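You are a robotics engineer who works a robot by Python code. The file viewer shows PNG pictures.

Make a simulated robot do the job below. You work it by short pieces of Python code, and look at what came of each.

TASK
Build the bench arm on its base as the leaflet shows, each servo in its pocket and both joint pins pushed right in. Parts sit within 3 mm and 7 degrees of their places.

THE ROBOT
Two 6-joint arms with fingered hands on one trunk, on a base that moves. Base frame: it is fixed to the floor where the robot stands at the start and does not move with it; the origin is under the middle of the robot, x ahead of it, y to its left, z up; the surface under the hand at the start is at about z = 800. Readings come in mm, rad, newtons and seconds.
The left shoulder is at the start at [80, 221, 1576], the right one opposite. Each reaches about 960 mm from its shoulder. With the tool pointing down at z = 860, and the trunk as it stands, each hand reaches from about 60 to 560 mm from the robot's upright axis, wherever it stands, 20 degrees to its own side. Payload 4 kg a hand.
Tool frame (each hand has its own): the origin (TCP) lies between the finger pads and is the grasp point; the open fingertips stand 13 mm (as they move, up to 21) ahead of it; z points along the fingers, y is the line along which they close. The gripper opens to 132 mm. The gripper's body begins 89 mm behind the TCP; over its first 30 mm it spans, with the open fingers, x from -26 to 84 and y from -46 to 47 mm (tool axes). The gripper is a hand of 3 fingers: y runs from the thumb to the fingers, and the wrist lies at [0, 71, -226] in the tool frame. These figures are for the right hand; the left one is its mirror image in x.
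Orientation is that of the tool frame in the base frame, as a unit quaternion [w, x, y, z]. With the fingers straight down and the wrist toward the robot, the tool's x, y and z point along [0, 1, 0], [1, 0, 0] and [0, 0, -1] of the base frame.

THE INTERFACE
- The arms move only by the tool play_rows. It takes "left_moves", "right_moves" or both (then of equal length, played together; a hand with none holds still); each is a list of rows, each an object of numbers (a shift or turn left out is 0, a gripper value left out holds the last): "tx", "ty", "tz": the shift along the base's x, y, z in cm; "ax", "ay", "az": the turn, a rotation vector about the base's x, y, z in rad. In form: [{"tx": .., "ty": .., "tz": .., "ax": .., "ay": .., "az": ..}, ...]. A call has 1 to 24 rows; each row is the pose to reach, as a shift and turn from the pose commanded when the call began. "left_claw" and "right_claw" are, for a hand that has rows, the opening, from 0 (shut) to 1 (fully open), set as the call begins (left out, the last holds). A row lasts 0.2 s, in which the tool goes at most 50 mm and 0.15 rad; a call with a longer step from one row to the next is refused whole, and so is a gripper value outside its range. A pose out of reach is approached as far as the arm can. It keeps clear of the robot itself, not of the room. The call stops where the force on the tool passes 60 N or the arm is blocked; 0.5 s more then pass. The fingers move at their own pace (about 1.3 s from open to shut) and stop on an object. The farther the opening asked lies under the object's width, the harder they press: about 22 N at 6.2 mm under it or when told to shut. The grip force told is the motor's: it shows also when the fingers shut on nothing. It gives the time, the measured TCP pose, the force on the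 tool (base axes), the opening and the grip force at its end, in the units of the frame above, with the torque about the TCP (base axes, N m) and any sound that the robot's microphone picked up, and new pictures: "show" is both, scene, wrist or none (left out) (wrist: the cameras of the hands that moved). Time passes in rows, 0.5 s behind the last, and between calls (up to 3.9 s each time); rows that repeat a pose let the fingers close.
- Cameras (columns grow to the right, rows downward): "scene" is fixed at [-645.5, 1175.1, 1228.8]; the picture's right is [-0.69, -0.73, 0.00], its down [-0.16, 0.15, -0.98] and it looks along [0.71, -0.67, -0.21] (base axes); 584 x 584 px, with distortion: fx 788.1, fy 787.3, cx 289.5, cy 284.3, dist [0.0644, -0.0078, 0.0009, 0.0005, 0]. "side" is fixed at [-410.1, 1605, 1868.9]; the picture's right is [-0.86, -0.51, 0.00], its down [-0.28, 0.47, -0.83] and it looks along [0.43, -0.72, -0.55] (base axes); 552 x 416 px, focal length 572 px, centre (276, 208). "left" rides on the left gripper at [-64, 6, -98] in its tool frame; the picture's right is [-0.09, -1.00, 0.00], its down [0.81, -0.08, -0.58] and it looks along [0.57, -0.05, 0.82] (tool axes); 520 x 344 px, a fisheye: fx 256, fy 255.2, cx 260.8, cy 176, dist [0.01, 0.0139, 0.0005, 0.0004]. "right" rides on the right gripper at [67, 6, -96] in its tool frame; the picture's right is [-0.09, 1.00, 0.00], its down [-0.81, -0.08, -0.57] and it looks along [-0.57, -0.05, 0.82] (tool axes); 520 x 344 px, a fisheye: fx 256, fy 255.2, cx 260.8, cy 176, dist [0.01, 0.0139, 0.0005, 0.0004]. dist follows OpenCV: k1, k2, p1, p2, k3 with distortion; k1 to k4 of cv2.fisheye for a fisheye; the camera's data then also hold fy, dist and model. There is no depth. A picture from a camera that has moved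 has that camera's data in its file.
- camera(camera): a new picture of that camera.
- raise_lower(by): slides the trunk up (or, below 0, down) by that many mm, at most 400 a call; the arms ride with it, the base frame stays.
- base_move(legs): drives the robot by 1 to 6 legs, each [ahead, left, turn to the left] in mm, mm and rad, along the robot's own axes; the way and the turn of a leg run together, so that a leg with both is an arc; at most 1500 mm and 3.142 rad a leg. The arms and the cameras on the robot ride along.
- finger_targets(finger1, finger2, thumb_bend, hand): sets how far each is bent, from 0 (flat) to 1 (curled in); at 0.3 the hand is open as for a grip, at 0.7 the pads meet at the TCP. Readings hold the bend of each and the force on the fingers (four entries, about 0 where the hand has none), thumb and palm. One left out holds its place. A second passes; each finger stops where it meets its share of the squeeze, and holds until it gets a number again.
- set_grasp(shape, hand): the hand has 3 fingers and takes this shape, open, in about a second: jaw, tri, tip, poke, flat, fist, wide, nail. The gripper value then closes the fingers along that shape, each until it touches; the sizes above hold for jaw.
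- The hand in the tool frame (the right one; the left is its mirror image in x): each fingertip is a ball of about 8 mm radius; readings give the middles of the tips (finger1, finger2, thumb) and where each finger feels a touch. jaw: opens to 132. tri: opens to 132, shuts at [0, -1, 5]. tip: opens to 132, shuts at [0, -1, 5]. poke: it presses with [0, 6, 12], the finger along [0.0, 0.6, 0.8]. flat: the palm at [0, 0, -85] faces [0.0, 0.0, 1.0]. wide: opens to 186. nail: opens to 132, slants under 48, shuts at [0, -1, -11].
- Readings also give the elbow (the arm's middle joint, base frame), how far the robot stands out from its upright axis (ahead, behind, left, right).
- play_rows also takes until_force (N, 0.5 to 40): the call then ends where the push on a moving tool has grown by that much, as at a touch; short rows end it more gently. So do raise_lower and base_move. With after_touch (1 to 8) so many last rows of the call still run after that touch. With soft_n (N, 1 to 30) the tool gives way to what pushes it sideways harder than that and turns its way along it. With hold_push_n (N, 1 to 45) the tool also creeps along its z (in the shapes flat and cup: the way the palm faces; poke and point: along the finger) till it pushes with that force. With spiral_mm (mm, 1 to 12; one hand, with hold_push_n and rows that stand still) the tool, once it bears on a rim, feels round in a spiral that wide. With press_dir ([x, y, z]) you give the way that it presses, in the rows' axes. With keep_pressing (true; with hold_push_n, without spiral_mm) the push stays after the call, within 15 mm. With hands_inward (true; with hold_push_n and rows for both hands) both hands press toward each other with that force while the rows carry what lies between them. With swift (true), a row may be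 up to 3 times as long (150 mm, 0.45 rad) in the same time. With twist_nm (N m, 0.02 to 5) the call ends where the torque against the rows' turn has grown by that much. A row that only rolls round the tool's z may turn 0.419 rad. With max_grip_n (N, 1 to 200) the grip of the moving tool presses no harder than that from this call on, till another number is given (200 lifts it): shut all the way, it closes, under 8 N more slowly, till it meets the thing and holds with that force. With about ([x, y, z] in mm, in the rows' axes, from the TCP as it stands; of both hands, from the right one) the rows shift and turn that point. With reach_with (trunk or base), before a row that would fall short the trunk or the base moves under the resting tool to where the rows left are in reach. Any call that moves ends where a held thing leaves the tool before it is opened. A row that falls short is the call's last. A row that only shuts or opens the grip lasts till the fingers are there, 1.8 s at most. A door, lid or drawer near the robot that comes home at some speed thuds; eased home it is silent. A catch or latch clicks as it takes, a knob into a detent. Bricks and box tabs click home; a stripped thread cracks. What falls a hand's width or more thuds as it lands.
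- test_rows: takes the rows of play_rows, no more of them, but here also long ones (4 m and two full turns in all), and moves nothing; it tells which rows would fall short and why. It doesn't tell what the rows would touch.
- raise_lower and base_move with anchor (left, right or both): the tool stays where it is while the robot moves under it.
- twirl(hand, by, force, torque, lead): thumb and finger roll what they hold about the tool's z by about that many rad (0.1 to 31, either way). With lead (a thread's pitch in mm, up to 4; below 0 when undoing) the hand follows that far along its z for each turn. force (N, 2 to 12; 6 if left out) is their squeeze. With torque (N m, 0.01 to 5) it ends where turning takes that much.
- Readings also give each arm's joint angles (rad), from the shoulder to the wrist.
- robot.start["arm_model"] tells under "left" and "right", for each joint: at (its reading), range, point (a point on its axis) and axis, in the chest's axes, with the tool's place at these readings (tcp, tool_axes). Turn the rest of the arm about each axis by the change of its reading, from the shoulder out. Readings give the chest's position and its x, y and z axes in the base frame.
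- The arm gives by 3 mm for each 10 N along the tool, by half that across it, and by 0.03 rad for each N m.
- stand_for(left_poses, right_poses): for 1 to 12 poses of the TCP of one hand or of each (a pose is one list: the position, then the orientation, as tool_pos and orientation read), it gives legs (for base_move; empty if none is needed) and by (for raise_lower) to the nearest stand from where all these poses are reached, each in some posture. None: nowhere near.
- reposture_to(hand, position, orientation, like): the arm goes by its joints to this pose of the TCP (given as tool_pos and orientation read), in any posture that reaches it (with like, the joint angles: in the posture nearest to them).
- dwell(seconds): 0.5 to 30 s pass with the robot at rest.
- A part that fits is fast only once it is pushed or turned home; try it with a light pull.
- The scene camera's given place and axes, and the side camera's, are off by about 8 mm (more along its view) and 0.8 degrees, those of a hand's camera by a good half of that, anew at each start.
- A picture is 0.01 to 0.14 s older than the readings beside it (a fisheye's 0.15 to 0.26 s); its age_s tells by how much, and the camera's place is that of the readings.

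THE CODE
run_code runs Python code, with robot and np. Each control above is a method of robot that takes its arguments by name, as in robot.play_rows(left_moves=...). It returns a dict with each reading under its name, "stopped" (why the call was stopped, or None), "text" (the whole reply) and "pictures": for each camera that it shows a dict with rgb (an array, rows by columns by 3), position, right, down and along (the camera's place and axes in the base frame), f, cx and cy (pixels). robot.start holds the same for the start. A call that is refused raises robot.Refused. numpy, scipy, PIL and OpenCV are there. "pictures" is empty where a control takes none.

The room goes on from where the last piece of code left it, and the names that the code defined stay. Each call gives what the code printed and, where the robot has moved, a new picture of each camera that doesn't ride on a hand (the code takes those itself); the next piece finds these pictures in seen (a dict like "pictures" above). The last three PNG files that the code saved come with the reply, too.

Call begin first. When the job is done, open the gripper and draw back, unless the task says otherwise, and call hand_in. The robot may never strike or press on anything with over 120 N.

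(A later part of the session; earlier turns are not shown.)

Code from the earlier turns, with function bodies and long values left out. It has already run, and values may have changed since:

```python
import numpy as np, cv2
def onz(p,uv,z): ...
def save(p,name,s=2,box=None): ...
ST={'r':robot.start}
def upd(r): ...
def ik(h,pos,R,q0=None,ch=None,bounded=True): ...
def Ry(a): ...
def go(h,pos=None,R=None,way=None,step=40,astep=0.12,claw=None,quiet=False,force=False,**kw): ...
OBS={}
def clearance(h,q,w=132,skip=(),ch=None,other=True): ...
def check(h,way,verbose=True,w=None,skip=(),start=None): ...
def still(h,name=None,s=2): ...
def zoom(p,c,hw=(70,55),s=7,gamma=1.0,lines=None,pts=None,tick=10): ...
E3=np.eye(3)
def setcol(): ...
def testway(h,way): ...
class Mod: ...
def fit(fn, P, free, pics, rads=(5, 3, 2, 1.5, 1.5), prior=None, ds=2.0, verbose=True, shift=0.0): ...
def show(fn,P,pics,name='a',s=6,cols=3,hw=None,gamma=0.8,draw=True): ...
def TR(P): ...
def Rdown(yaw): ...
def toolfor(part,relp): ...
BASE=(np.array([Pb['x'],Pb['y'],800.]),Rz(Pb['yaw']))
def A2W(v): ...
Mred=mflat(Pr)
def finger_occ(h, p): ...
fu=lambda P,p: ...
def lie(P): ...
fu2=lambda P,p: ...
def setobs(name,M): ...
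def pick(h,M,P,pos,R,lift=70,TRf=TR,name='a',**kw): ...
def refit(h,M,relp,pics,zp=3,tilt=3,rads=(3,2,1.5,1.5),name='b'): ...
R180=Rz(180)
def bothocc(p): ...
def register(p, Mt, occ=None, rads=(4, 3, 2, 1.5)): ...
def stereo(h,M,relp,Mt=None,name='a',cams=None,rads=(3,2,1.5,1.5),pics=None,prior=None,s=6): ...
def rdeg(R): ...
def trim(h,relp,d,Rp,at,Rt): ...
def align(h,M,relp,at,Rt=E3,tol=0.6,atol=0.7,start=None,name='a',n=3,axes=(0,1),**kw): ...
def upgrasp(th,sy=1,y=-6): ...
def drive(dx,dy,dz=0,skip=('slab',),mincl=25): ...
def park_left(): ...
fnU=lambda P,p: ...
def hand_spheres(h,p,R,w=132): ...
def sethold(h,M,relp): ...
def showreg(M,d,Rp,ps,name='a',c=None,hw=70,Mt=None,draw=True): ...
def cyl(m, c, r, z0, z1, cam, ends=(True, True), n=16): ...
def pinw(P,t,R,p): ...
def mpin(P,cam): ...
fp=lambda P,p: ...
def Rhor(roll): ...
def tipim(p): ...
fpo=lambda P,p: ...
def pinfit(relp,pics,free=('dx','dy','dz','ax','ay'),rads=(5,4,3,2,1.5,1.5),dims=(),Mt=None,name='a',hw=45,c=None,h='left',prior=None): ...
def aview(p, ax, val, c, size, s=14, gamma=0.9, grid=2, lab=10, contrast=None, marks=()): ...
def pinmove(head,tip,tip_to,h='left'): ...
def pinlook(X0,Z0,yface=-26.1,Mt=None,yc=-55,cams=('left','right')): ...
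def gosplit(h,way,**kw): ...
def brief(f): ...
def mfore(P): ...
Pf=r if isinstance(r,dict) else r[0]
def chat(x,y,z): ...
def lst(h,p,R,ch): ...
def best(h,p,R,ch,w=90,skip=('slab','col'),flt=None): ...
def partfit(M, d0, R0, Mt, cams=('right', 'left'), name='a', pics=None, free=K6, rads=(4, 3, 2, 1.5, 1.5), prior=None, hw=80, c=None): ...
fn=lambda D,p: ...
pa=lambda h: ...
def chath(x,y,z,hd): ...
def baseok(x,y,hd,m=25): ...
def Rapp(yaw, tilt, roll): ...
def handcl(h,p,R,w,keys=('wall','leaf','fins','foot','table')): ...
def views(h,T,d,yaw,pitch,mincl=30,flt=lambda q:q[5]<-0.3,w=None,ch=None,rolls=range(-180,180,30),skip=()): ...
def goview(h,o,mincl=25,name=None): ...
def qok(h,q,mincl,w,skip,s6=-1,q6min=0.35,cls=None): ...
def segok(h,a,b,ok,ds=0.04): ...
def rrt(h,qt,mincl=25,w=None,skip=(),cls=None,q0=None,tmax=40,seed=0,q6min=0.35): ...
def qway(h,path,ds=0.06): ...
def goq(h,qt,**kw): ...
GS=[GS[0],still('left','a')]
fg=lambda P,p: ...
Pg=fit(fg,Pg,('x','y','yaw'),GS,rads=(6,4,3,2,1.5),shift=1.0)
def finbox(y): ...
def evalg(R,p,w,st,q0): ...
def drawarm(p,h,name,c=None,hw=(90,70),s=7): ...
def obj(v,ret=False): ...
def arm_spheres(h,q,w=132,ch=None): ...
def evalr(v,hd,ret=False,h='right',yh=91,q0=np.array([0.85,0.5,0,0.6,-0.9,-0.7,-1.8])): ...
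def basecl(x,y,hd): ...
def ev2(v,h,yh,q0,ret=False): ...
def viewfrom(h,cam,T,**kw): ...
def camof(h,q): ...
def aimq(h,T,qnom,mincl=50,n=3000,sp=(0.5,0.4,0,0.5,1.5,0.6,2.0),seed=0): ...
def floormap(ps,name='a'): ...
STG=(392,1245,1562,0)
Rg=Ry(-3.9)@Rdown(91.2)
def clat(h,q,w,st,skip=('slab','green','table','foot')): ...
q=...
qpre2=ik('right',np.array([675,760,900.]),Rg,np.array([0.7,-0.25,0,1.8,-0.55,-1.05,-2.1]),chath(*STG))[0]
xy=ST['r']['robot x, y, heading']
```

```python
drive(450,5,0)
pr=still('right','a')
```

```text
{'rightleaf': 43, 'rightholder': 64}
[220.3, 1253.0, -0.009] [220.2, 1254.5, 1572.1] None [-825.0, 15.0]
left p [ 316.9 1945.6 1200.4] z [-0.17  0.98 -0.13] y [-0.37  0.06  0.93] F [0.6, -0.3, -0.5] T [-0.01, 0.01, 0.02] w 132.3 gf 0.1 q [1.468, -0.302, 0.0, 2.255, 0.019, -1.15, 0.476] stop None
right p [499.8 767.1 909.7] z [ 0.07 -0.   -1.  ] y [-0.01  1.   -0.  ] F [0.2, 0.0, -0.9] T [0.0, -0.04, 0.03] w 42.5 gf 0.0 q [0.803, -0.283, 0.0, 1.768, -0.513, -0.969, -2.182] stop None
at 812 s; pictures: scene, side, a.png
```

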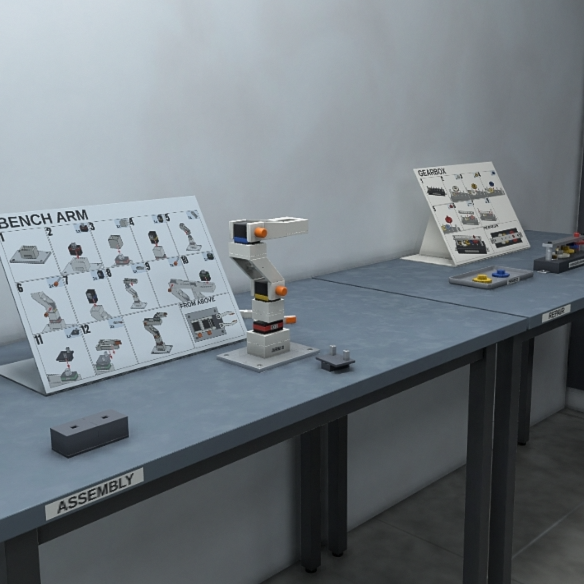

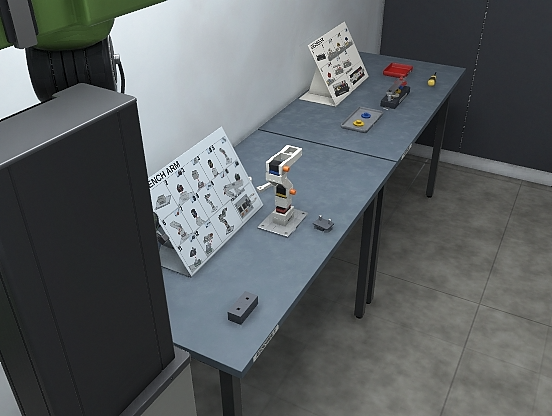

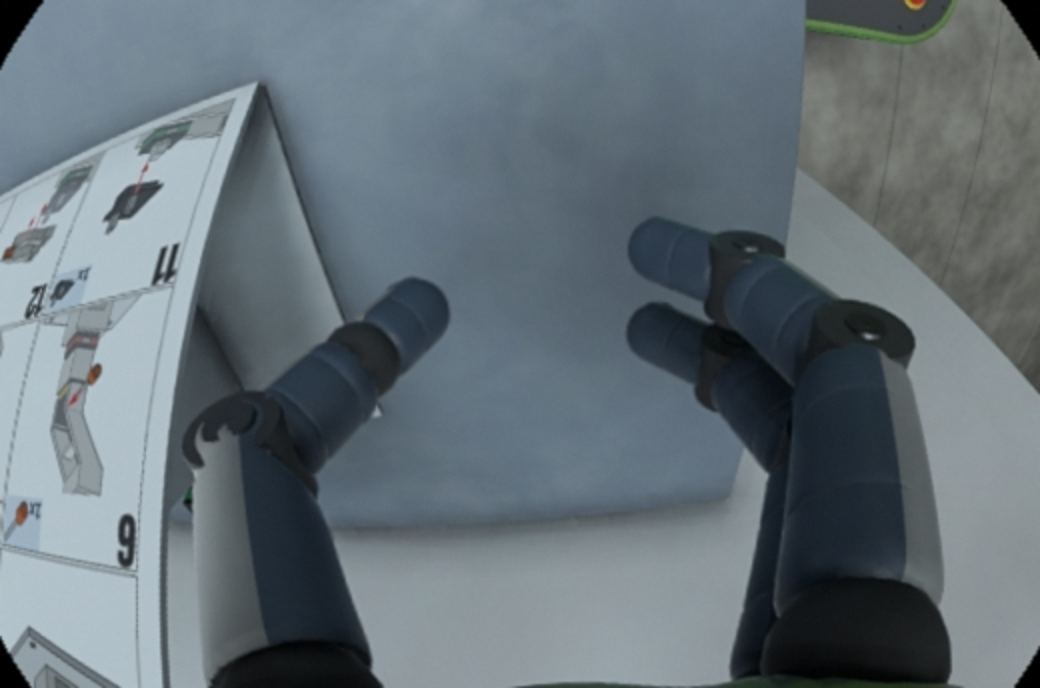

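```python
print(onz(pr,np.array([[800,172],[900,255],[1030,385]])/2,0).round())
print(onz(pr,np.array([[350,530],[550,520],[728,496]])/2,800).round())
drive(170,-4,-10)
pr=still('right','a')
def boxlines(k):
    O,Rb,hf=OBS[k]; m=Mod(); m.box(-hf[0],hf[0],-hf[1],hf[1],-hf[2],hf[2]); return m.moved(np.array(O,float),Rb).E
ln=[]
for k in ('leaf','fins','foot','green'):
    for a,b in boxlines(k):
        for i in range(6):
            a1,b1=a+(b-a)*i/6,a+(b-a)*(i+1)/6
            if min((a1-pr['position'])@pr['along'],(b1-pr['position'])@pr['along'])>15: ln.append((a1,b1))
save(zoom(pr,(260,172),hw=(260,172),s=2.5,lines=ln,tick=50) if False else zoom(pr,(260,172),hw=(260,172),s=3,lines=ln,tick=50),'a',s=1)
```

```text
[[ 783. 1354.    0.]
 [ 997. 1717.    0.]
 [1582. 2731.    0.]]
[[773. 600. 800.]
 [763. 761. 800.]
 [752. 896. 800.]]
{'rightleaf': 34, 'rightwall': 53}
[387.7, 1248.5, -0.014] [393.1, 1248.0, 1564.0] None [-815.0, 25.0]
left p [ 491.7 1939.3 1190.4] z [-0.18  0.98 -0.13] y [-0.36  0.05  0.93] F [-0.8, -0.6, 0.4] T [-0.02, -0.02, -0.02] w 132.3 gf 0.2 q [1.464, -0.302, 0.0, 2.251, 0.017, -1.145, 0.48] stop None
right p [669.6 759.7 898.2] z [ 0.07 -0.   -1.  ] y [-0.  1. -0.] F [-0.9, -0.3, -0.4] T [-0.04, 0.03, -0.01] w 42.5 gf 0.1 q [0.801, -0.281, 0.0, 1.759, -0.515, -0.963, -2.176] stop None
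at 816 s; pictures: scene, side, a.png
```

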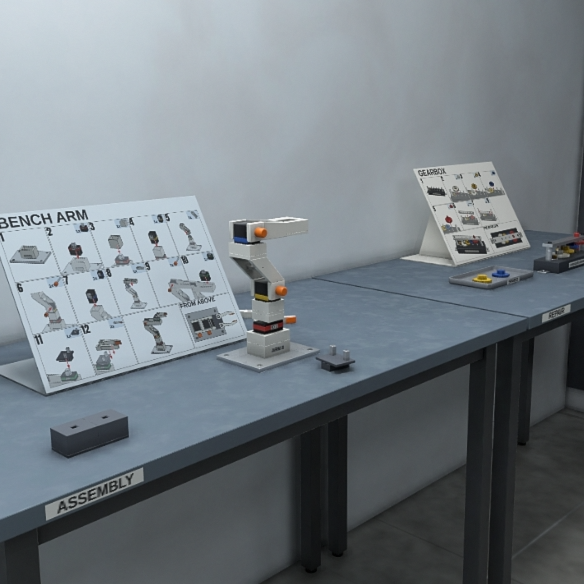

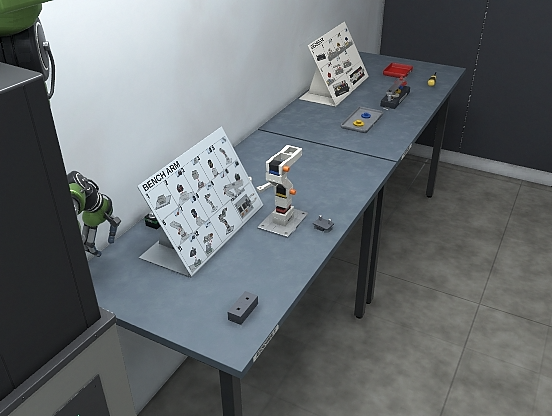

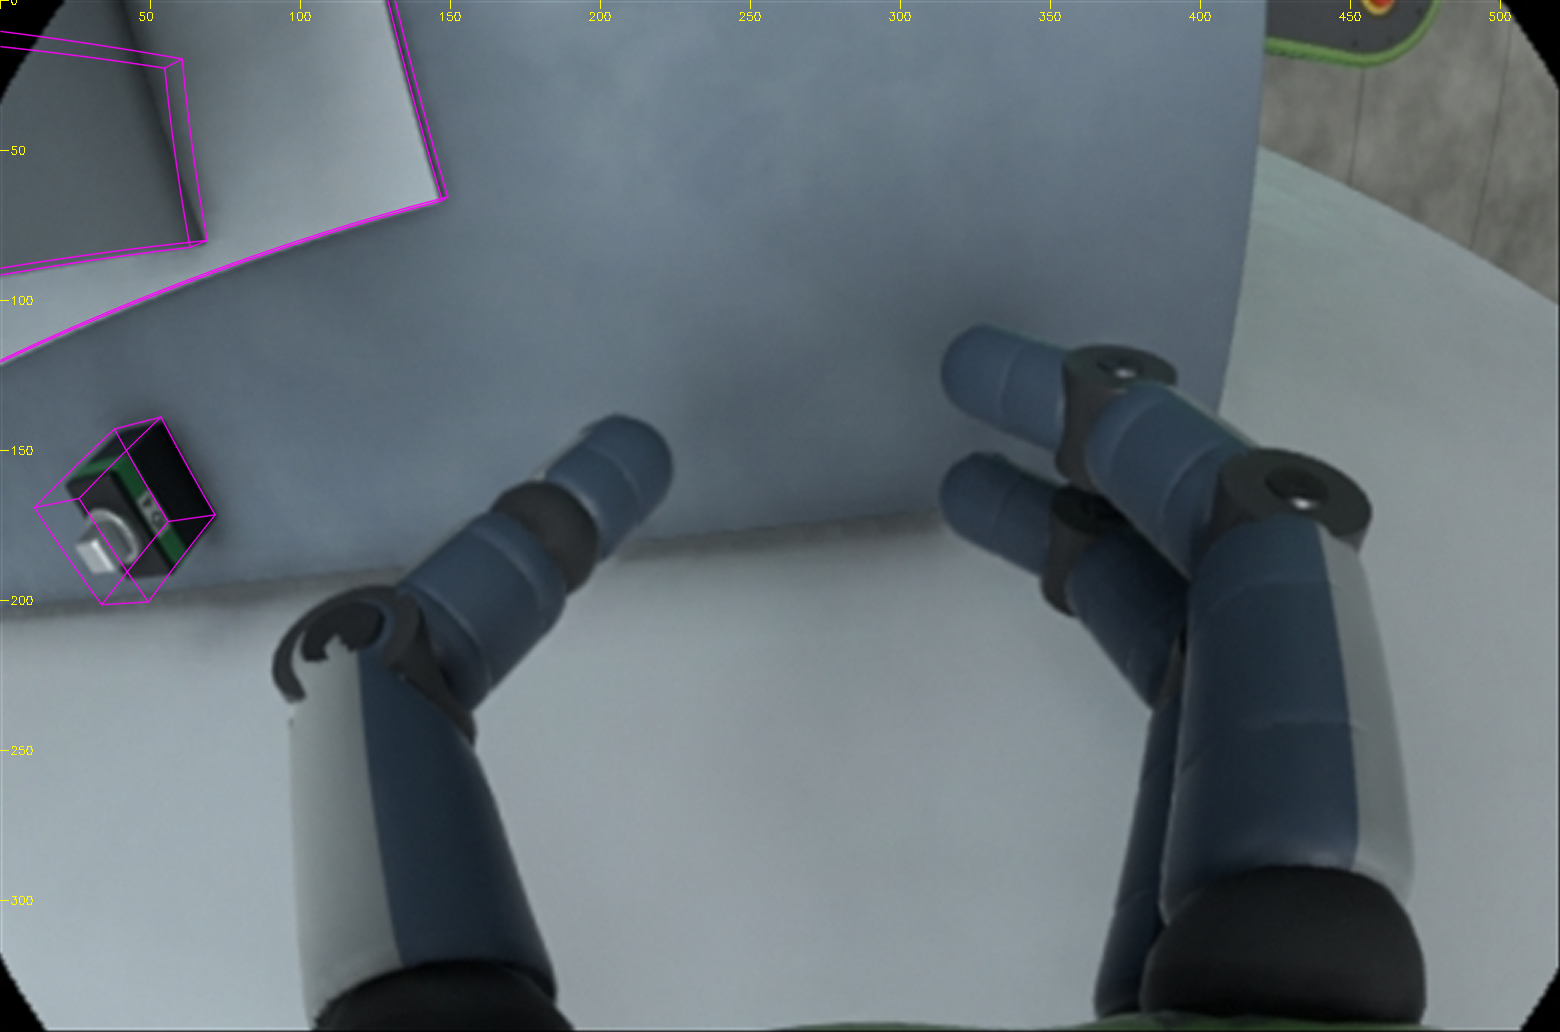

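```python
p=GS[0]; ln=[]
for k in ('leaf','fins'):
    for a,b in boxlines(k): ln.append((a,b))
save(zoom(p,(190,200),hw=(110,110),s=5,lines=ln,tick=20),'a',s=1)
Pg2=fit(fg,Pg,('x','y','yaw'),[pr],rads=(4,3,2,1.5))
xg=lambda y: 709.5-(y-512)*0.04
way=[(np.array([xg(740),740,875]),Rg),(np.array([xg(600),600,872]),Rg),(np.array([xg(512),512,872]),Rg)]
print(check('right',way,skip=('slab',)))
print(check('right',way+[(np.array([xg(512),512,832]),Rg)],skip=('slab','green')))
print(testway('right',way+[(np.array([xg(512),512,832]),Rg)]))
```

```text
x=713.66(0.1) y=512.76(0.2) yaw=1.53(0.7) | n 228 med 0.19
check right err 0.0 margin 0.58 q [ 1.09  0.4   0.    0.88 -0.4  -0.65 -2.42] {'leaf': 31, 'table': 57, 'wall': 22, 'green': 9, 'col': 59, 'fins': 25}
(4.2035841466513175e-08, 0.5815616018669827, array([ 1.09,  0.4 ,  0.  ,  0.88, -0.4 , -0.65, -2.42]))
check right err 0.0 margin 0.54 q [ 1.09  0.5   0.    0.57 -0.55 -0.47 -2.25] {'leaf': 21, 'table': 17, 'wall': 22, 'col': 59, 'foot': 49, 'fins': 25}
(4.2035841466513175e-08, 0.5372315997384328, array([ 1.09,  0.5 ,  0.  ,  0.57, -0.55, -0.47, -2.25]))
(True, 'every row is in reach\nright fingertips at the last pose, as now bent (base frame): [[698.0, 543.0, 826.0], [722.0, 542.0, 828.0], [711.0, 482.0, 828.0]]')
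at 816 s; pictures: scene, side, a.png
```

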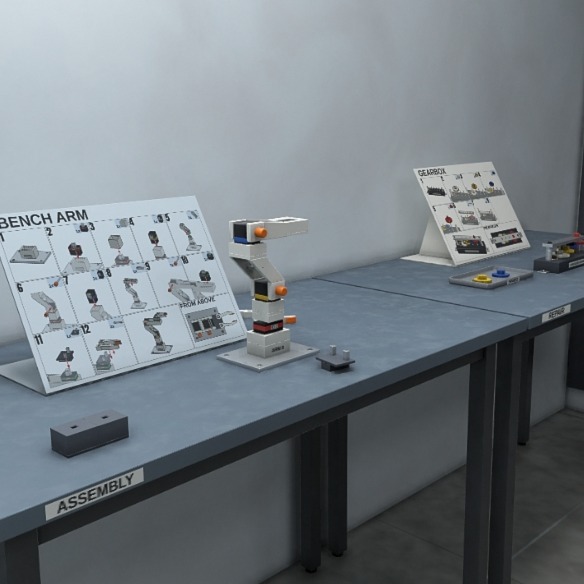

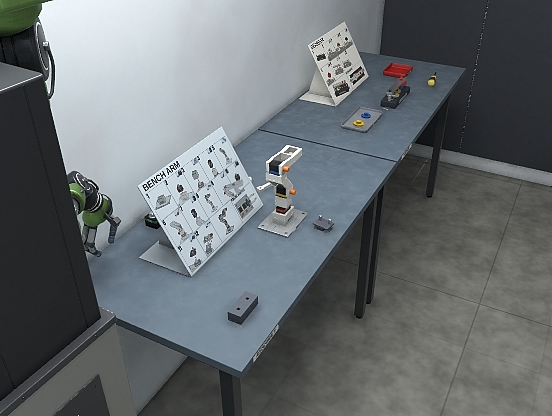

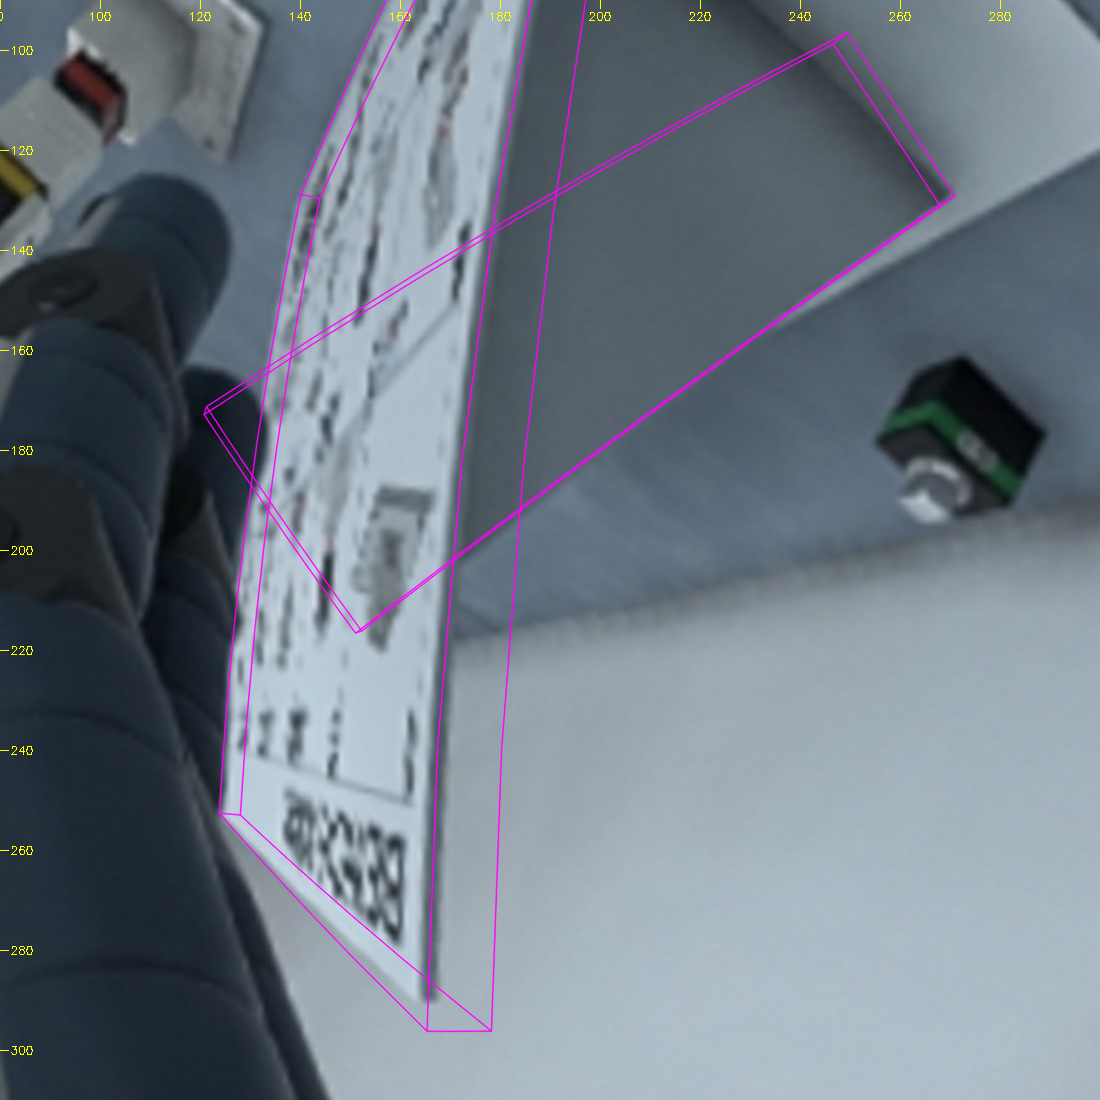

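```python
Rg=Ry(-4.2)@Rdown(91.4)
go('right',np.array([xg(740),740,875]),Rg,step=15)
r=go('right',np.array([xg(620),620,872]),Rg,step=10,until_force=8)
pr=still('right','a')
```

```text
right p [699.5 740.9 875. ] z [ 0.07  0.   -1.  ] y [-0.03  1.    0.  ] F [0.7, 1.1, -0.7] T [0.02, -0.02, 0.01] w 42.5 gf 0.2 q [0.78, -0.178, 0.0, 1.602, -0.531, -0.915, -2.143] stop None
  >> right joints allow a turn about the tool's z of: [1.92, -0.524]
right p [705.6 620.  871.8] z [ 0.08 -0.   -1.  ] y [-0.03  1.   -0.01] F [-0.8, 0.6, 0.0] T [0.01, 0.0, 0.0] w 42.5 gf 0.0 q [0.984, 0.086, 0.0, 1.312, -0.419, -0.791, -2.36] stop None
  >> right joints allow a turn about the tool's z of: [5.76, -0.349]
at 823 s; pictures: scene, side, a.png
```

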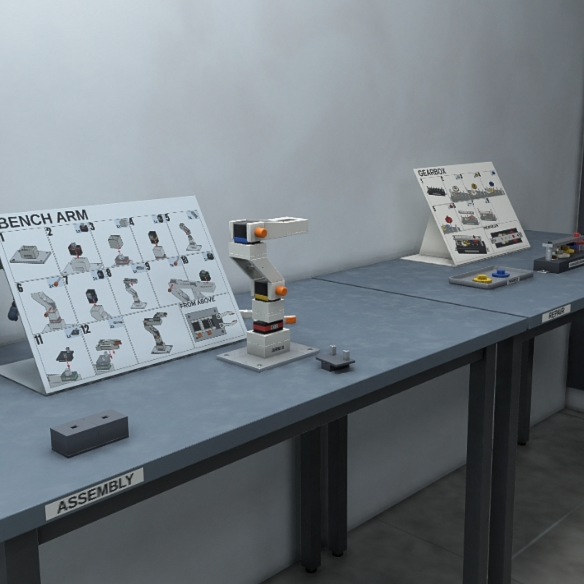

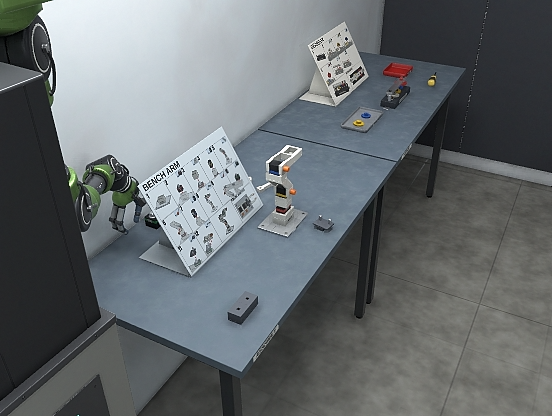

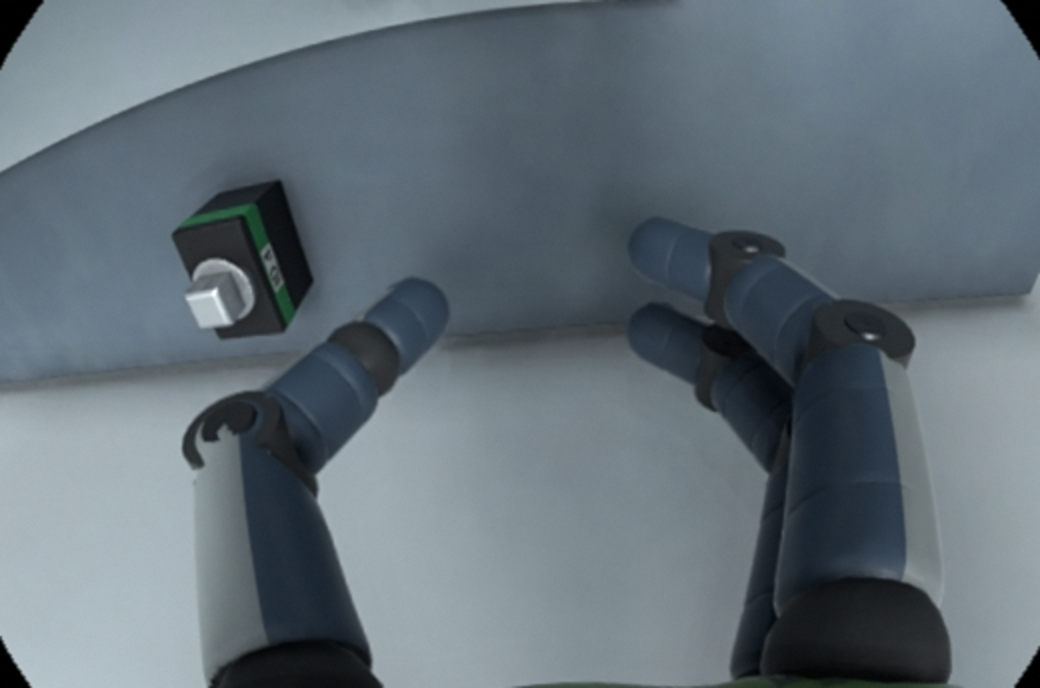

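```python
fgr=lambda P,p: Mred.moved(*TR(P))+(finger_occ('right',p) if p is not None else Mod())
Pg=fit(fgr,Pg2,('x','y','yaw'),[pr],rads=(4,3,2,1.5))
r=go('right',np.array([xg(512)+0.5,Pg['y'],872]),Rg,step=10,until_force=8)
pr=still('right')
Pg=fit(fgr,Pg,('x','y','yaw'),[pr],rads=(4,3,2,1.5))
show(fgr,Pg,[pr],'a',cols=1,hw=(110,70))
```

```text
x=711.95(0.1) y=513.89(0.1) yaw=1.44(0.4) | n 230 med 0.23
right p [711.6 514.2 872.4] z [ 0.08 -0.   -1.  ] y [-0.03  1.   -0.01] F [0.1, 0.2, -0.4] T [0.03, 0.0, 0.01] w 42.5 gf 0.0 q [1.091, 0.391, 0.0, 0.888, -0.386, -0.641, -2.438] stop None
  >> right joints allow a turn about the tool's z of: [1.047, -0.175]
x=712.51(0.1) y=514.34(0.1) yaw=1.47(0.4) | n 170 med 0.2
at 829 s; pictures: scene, side, a.png
```

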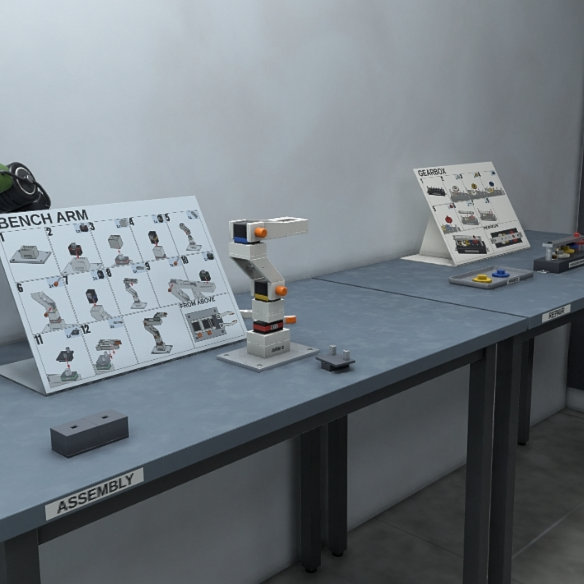

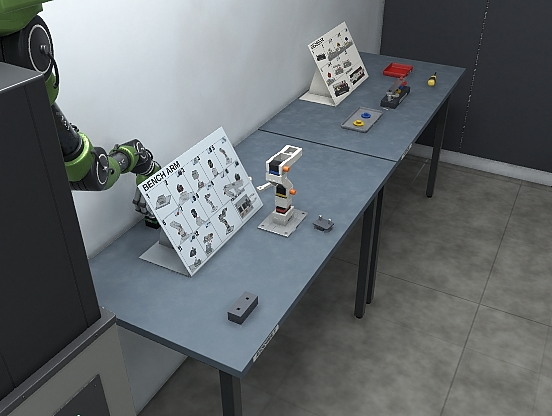

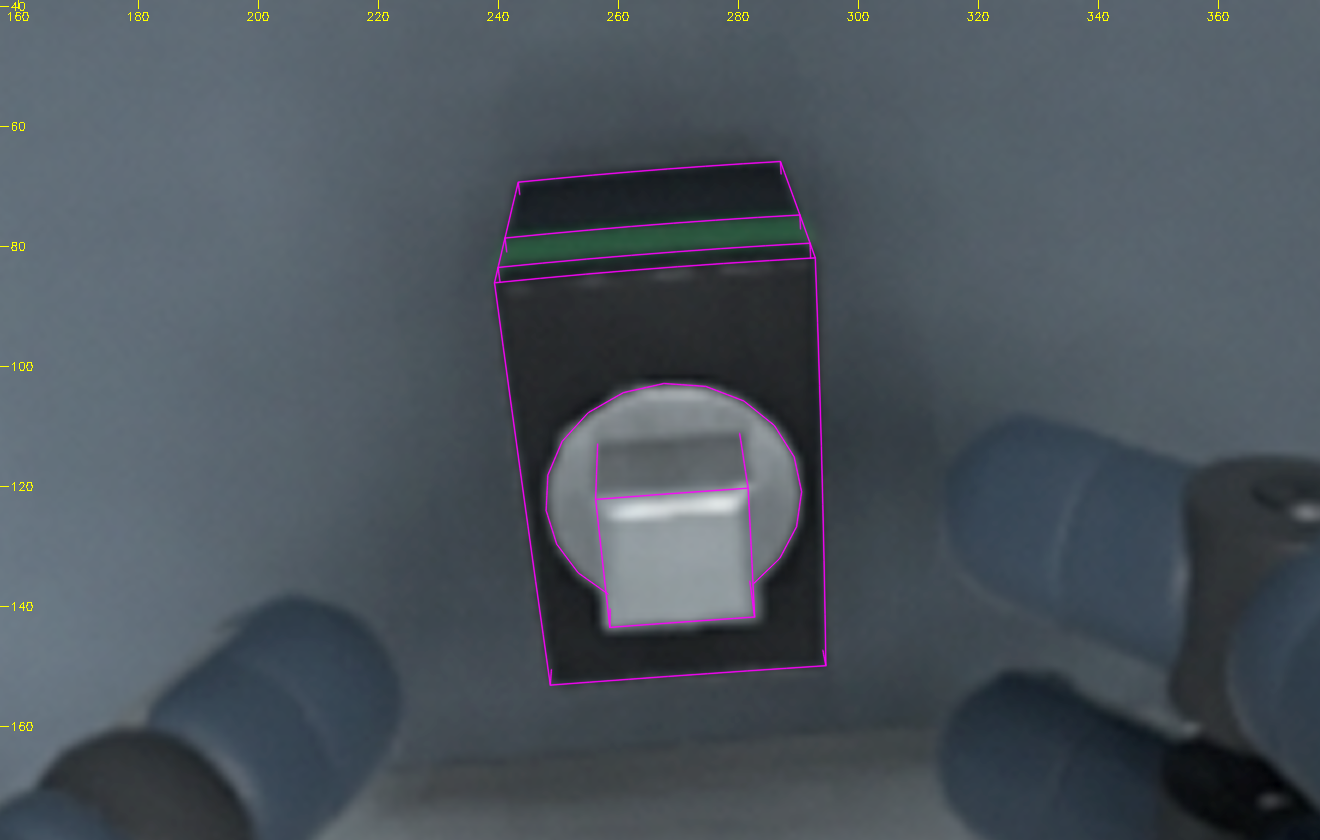

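```python
pg=np.array([Pg['x']-1.5,Pg['y']+0.3,834.3])
Rg=Ry(-4.2)@Rdown(90+Pg['yaw'])
go('right',pg+[0,0,1],Rg,step=6,until_force=8)
relG,Q,pic=pick('right',Mred,Pg,pg,Rg,lift=30)
print(relG[0],rdeg(relG[1]))
```

```text
right p [710.3 514.7 834.6] z [ 0.07  0.   -1.  ] y [-0.02  1.    0.  ] F [-0.5, 0.5, 0.1] T [-0.02, 0.0, 0.01] w 42.5 gf 0.1 q [1.091, 0.471, 0.0, 0.646, -0.499, -0.504, -2.302] stop None
  >> right joints allow a turn about the tool's z of: [0.524, -0.175]
fine right [710.65 515.14 834.48] err [ 0.37 -0.5  -0.18] [ 0.01  0.08 -0.14] F [-1.0, 0.0, -0.6]
x=712.41(0.1) y=514.63(0.1) yaw=1.51(0.3) | n 166 med 0.24
part in tool [ 0.82 -0.48 34.52]
right p [710.9 515.1 834.6] z [ 0.07 -0.   -1.  ] y [-0.03  1.   -0.  ] F [-0.3, 0.1, 0.1] T [-0.01, 0.01, 0.04] w 26.6 gf 22.5 q [1.093, 0.464, 0.0, 0.654, -0.489, -0.494, -2.316] stop None
  tips [[11.8, 19.9, 4.5], [-11.8, 20.9, 4.7], [0.1, -20.0, 2.6]] ff [11.7, 10.5, 0.1, 0.0, 22.2, 0.0]
  >> right joints allow a turn about the tool's z of: [0.524, -0.175]
right p [709.9 516.2 864.6] z [ 0.07 -0.   -1.  ] y [-0.03  1.   -0.  ] F [-0.1, -0.3, -0.4] T [0.04, -0.01, 0.0] w 26.3 gf 22.0 q [1.093, 0.387, 0.0, 0.876, -0.391, -0.625, -2.433] stop None
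  >> right joints allow a turn about the tool's z of: [0.873, -0.175]
dx=0.10(0.2) dy=0.21(0.3) dz=0.59(0.3) ax=-1.29(0.4) ay=-0.07(0.3) az=0.81(0.4) | n 129 med 0.3
[ 0.68 -0.27 33.93] [  -1.16 -175.78   -1.75]
at 838 s; pictures: scene, side, a.png, b.png
```

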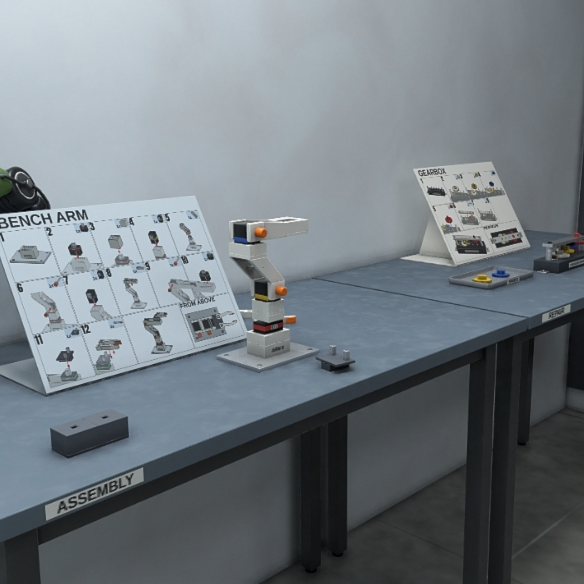

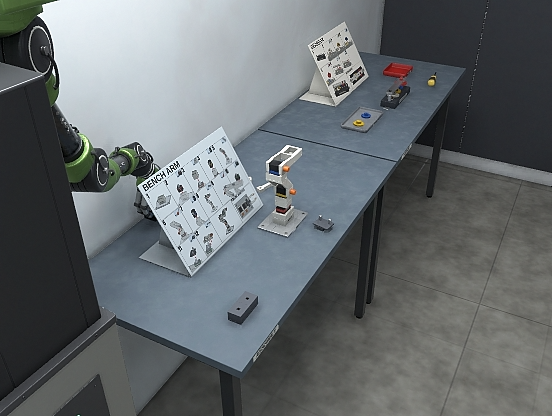

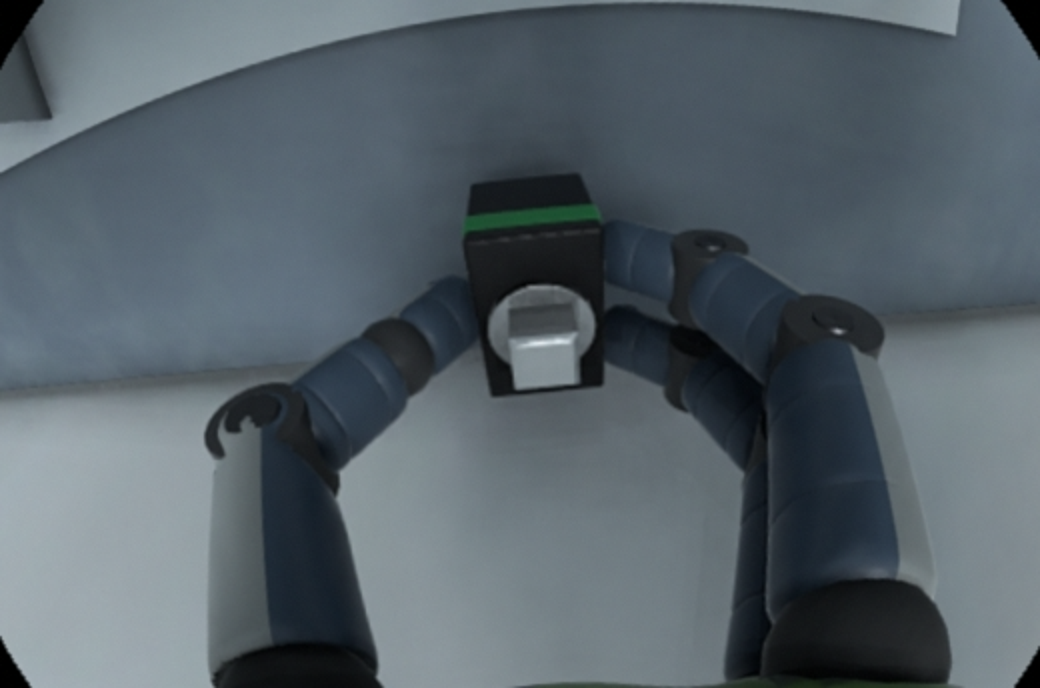

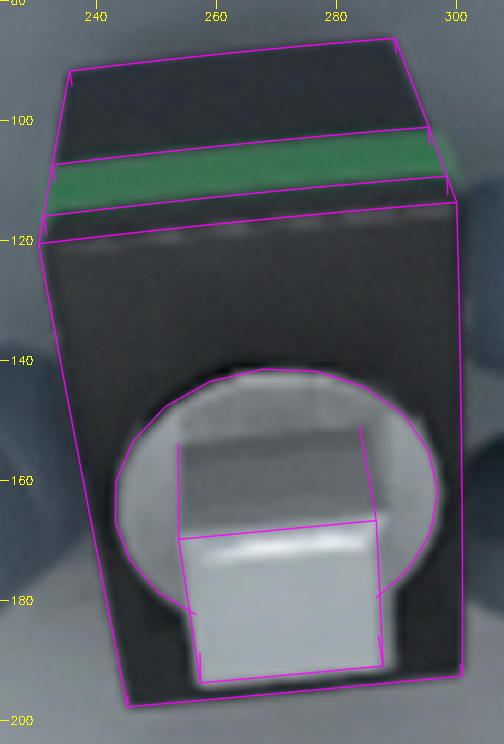

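```python
del OBS['green']; sethold('right',Mred,relG)
way=[(np.array([xg(512)+0.5,520,872]),Rg),(np.array([xg(620),620,872]),Rg),(np.array([xg(740),740,878]),Rg),(np.array([675,762,905.]),Rg)]
print(check('right',way,skip=('slab',)))
go('right',way=way,step=12,until_force=10)
drive(-330,0,0)
pr=still('right'); r2=refit('right',Mred,relG,[pr]); print(r2[0],relG[0])
```

```text
check right err 0.0 margin 0.57 q [ 0.77 -0.28  0.    1.79 -0.51 -0.98 -2.18] {'leaf': 29, 'table': 35, 'wall': 22, 'col': 38, 'foot': 52, 'fins': 25}
(9.045745132018595e-09, 0.568423524095083, array([ 0.77, -0.28,  0.  ,  1.79, -0.51, -0.98, -2.18]))
right p [676.  761.  904.8] z [ 0.08  0.   -1.  ] y [-0.02  1.   -0.  ] F [-0.7, 0.0, -0.8] T [0.03, -0.02, 0.0] w 25.7 gf 21.9 q [0.796, -0.281, 0.0, 1.784, -0.494, -0.969, -2.199] stop None
  >> right joints allow a turn about the tool's z of: [1.745, -0.524]
{'rightleaf': 32, 'righttable': 68, 'rightwall': 50}
[55.6, 1250.2, -0.01] [60.1, 1251.0, 1561.4] None [-815.0, 25.0]
left p [ 155.1 1943.6 1191.5] z [-0.18  0.98 -0.13] y [-0.36  0.06  0.93] F [-0.1, 0.1, 0.0] T [0.0, 0.01, -0.01] w 132.3 gf 0.0 q [1.466, -0.302, 0.0, 2.255, 0.019, -1.15, 0.476] stop None
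right p [344.9 765.6 905.6] z [ 0.08  0.   -1.  ] y [-0.02  1.    0.  ] F [-0.4, 0.1, -0.8] T [0.02, 0.01, -0.02] w 25.7 gf 21.6 q [0.794, -0.283, 0.0, 1.784, -0.496, -0.972, -2.199] stop None
dx=-0.08(0.2) dy=-0.36(0.3) dz=0.47(0.3) ax=0.72(0.5) ay=-0.38(0.3) az=-0.07(0.4) | n 128 med 0.21
[ 0.72 -0.63 33.45] [ 0.68 -0.27 33.93]
at 854 s; pictures: scene, side, b.png
```

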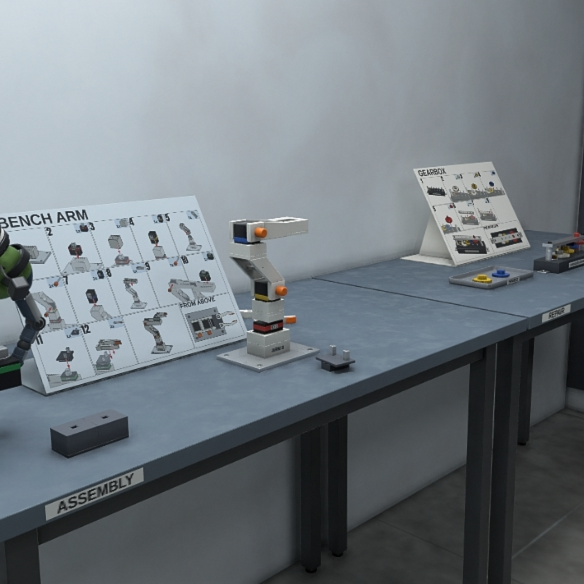

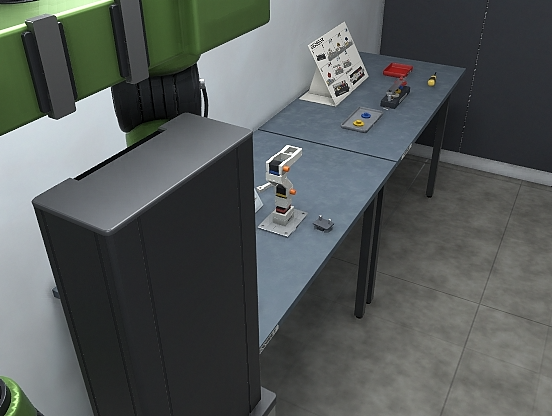

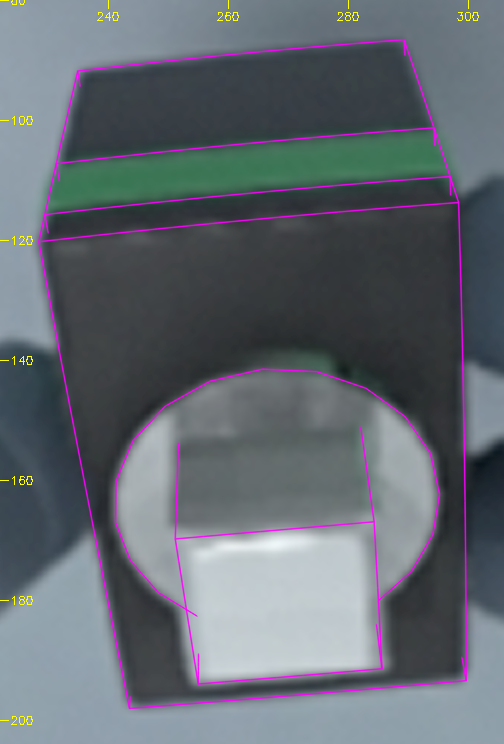

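```python
relG=r2; sethold('right',Mred,relG)
PX=-45.5+Pf['px']; ZF=230.2+Pf['zf']; ZR2=230.2+Pf['b1']; print(PX,ZF,ZR2)
print(np.round(relG[1],2))
# servo yaw in frame A: 0 or 180, whichever puts tool y toward the robot
for Rt in (E3,R180):
    tp=toolfor((A2W((PX,0,ZR2+12)),BASE[1]@Rt),relG); print(np.round(tp[0]),np.round(tp[1][:,1],2))
    if tp[1][0,1]<0: RtG=Rt; tpG=tp
for st in [(-60,329,1586,0),(-60,200,1586,0),(-60,100,1586,0),(0,100,1586,0),(0,200,1586,0),(-130,200,1586,0),(-130,100,1586,0)]:
    q,e,m=ik('right',tpG[0],tpG[1],np.array([-1.1,0.14,0,1.8,-0.66,-1.65,-2.05]),chath(*st))
    print(st,np.round(q,2),round(e,1),round(m,2),{k:round(v) for k,v in clat('right',q,27,st).items() if v<70})
```

```text
49.64607906891325 219.42521887717697 239.21723616521484
[[-1.    0.01 -0.07]
 [ 0.01  1.    0.01]
 [ 0.07  0.01 -1.  ]]
[ 363.  237. 1085.] [1.   0.03 0.01]
[ 362.  234. 1085.] [-1.   -0.03  0.01]
(-60, 329, 1586, 0) [-0.38 -0.18  0.    2.16 -0.18 -1.3  -2.78] 0.0 0.22 {'box': 64, 'blueA': 55, 'foreA': 3, 'head2': 64}
(-60, 200, 1586, 0) [-0.71 -0.    0.    1.97 -0.37 -1.39 -2.48] 0.0 0.52 {'box': 64, 'blueA': 55, 'foreA': 3, 'head2': 64}
(-60, 100, 1586, 0) [-0.89  0.18  0.    1.75 -0.47 -1.42 -2.32] 0.0 0.59 {'box': 64, 'blueA': 55, 'foreA': 3, 'head2': 64}
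(0, 100, 1586, 0) [-1.    0.09  0.    1.86 -0.52 -1.49 -2.23] 0.0 0.52 {'box': 64, 'blueA': 55, 'foreA': 3, 'head2': 64}
(0, 200, 1586, 0) [-0.83 -0.12  0.    2.09 -0.44 -1.44 -2.38] 0.0 0.47 {'box': 64, 'blueA': 55, 'foreA': 3, 'head2': 64}
(-130, 200, 1586, 0) [-0.6   0.14  0.    1.8  -0.32 -1.33 -2.57] 0.0 0.43 {'box': 64, 'blueA': 55, 'foreA': 3, 'head2': 64}
(-130, 100, 1586, 0) [-0.77  0.31  0.    1.58 -0.42 -1.33 -2.39] 0.0 0.61 {'box': 64, 'blueA': 55, 'foreA': 3, 'head2': 64}
at 854 s; pictures: none, as the robot has not moved
```

```python
drive(-290,0,24)
xy=ST['r']['robot x, y, heading']
r=robot.base_move(legs=[[0,0,-xy[2]]]) if abs(xy[2])>0.008 else None
if r: upd(r); setcol()
xy=ST['r']['robot x, y, heading']; print(xy)
drive(0,205-xy[1],0)
```

```text
{'righttable': 68, 'rightholder': 62}
[-228.5, 1253.5, 0.001] [-221.9, 1254.2, 1583.2] None [-836.0, 4.0]
left p [-128.2 1945.4 1214.6] z [-0.18  0.98 -0.12] y [-0.36  0.05  0.93] F [0.3, -0.1, 1.0] T [-0.02, -0.02, 0.05] w 132.3 gf 0.0 q [1.466, -0.298, 0.0, 2.26, 0.019, -1.157, 0.476] stop None
right p [ 61.1 769.6 928.2] z [ 0.07  0.   -1.  ] y [-0.03  1.    0.  ] F [-0.3, 0.8, -1.8] T [0.02, -0.01, 0.0] w 25.7 gf 22.1 q [0.794, -0.284, 0.0, 1.794, -0.492, -0.979, -2.204] stop None
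[-228.5, 1253.5, 0.001]
{}
[-234.9, 210.8, -0.003] [-231.5, 208.1, 1584.5] None [-836.0, 4.0]
left p [-140.2  900.6 1217.1] z [-0.18  0.97 -0.12] y [-0.37  0.05  0.93] F [0.9, -0.1, 0.6] T [-0.01, 0.01, -0.02] w 132.3 gf 0.0 q [1.466, -0.3, 0.0, 2.26, 0.019, -1.157, 0.476] stop None
right p [  55.5 -275.8  927.6] z [ 0.08  0.01 -1.  ] y [-0.03  1.    0.  ] F [0.2, -0.8, -1.0] T [0.02, 0.01, -0.01] w 25.7 gf 22.5 q [0.796, -0.284, 0.0, 1.794, -0.492, -0.979, -2.204] stop None
at 863 s; pictures: scene, side
```

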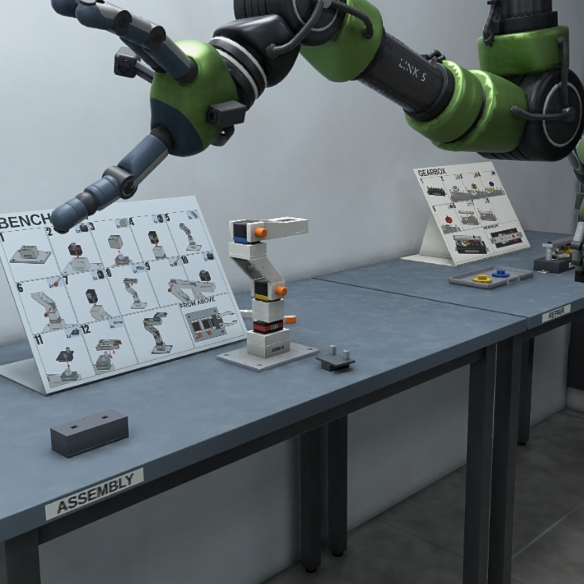

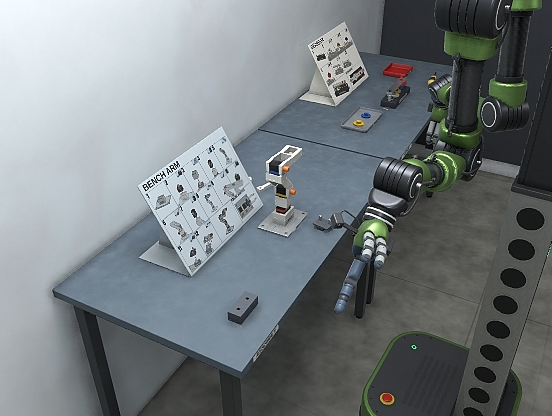

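```python
drive(170,-5,0)
tp=toolfor((A2W((PX,0,ZR2+45)),BASE[1]@RtG),relG)
qt=ik('right',tp[0],tp[1],np.array([-0.71,0,0,1.97,-0.37,-1.39,-2.48]))[0]; print(qt)
goq('right',qt,mincl=28)
pr=still('right','a')
```

```text
{}
[-67.5, 205.9, -0.0] [-62.9, 205.1, 1583.9] None [-836.0, 4.0]
left p [  29.5  895.9 1214.5] z [-0.18  0.97 -0.13] y [-0.37  0.05  0.93] F [1.2, -0.5, 0.1] T [0.01, -0.01, -0.01] w 132.3 gf 0.1 q [1.466, -0.3, 0.0, 2.26, 0.019, -1.157, 0.476] stop None
right p [ 223.7 -279.9  929.5] z [ 0.08  0.   -1.  ] y [-0.03  1.    0.  ] F [0.0, -0.2, -1.7] T [0.01, 0.01, 0.01] w 25.7 gf 22.2 q [0.794, -0.284, 0.0, 1.792, -0.492, -0.979, -2.204] stop None
[-0.7   0.03  0.    2.05 -0.36 -1.48 -2.53]
path [[222.0, -280.0, 929.0], [477.0, 12.0, 1160.0], [362.0, 234.0, 1118.0]]
right p [ 479.6   14.2 1160.5] z [ 0.28 -0.16 -0.94] y [-0.9   0.29 -0.32] F [0.6, 0.0, -0.5] T [-0.02, 0.01, -0.01] w 25.5 gf 22.2 q [-0.255, -0.019, 0.0, 2.128, -0.557, -1.23, -2.653] stop None
  >> right joints allow a turn about the tool's z of: [1.222, -0.175]
right p [ 359.4  232.6 1114.6] z [-0.01  0.06 -1.  ] y [-1.   -0.03  0.01] F [-0.5, 0.4, -0.5] T [0.02, 0.0, -0.01] w 25.5 gf 22.1 q [-0.705, 0.009, 0.0, 2.066, -0.37, -1.478, -2.527] stop None
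  >> right joints allow a turn about the tool's z of: [0.873, -0.349]
at 873 s; pictures: scene, side, a.png
```

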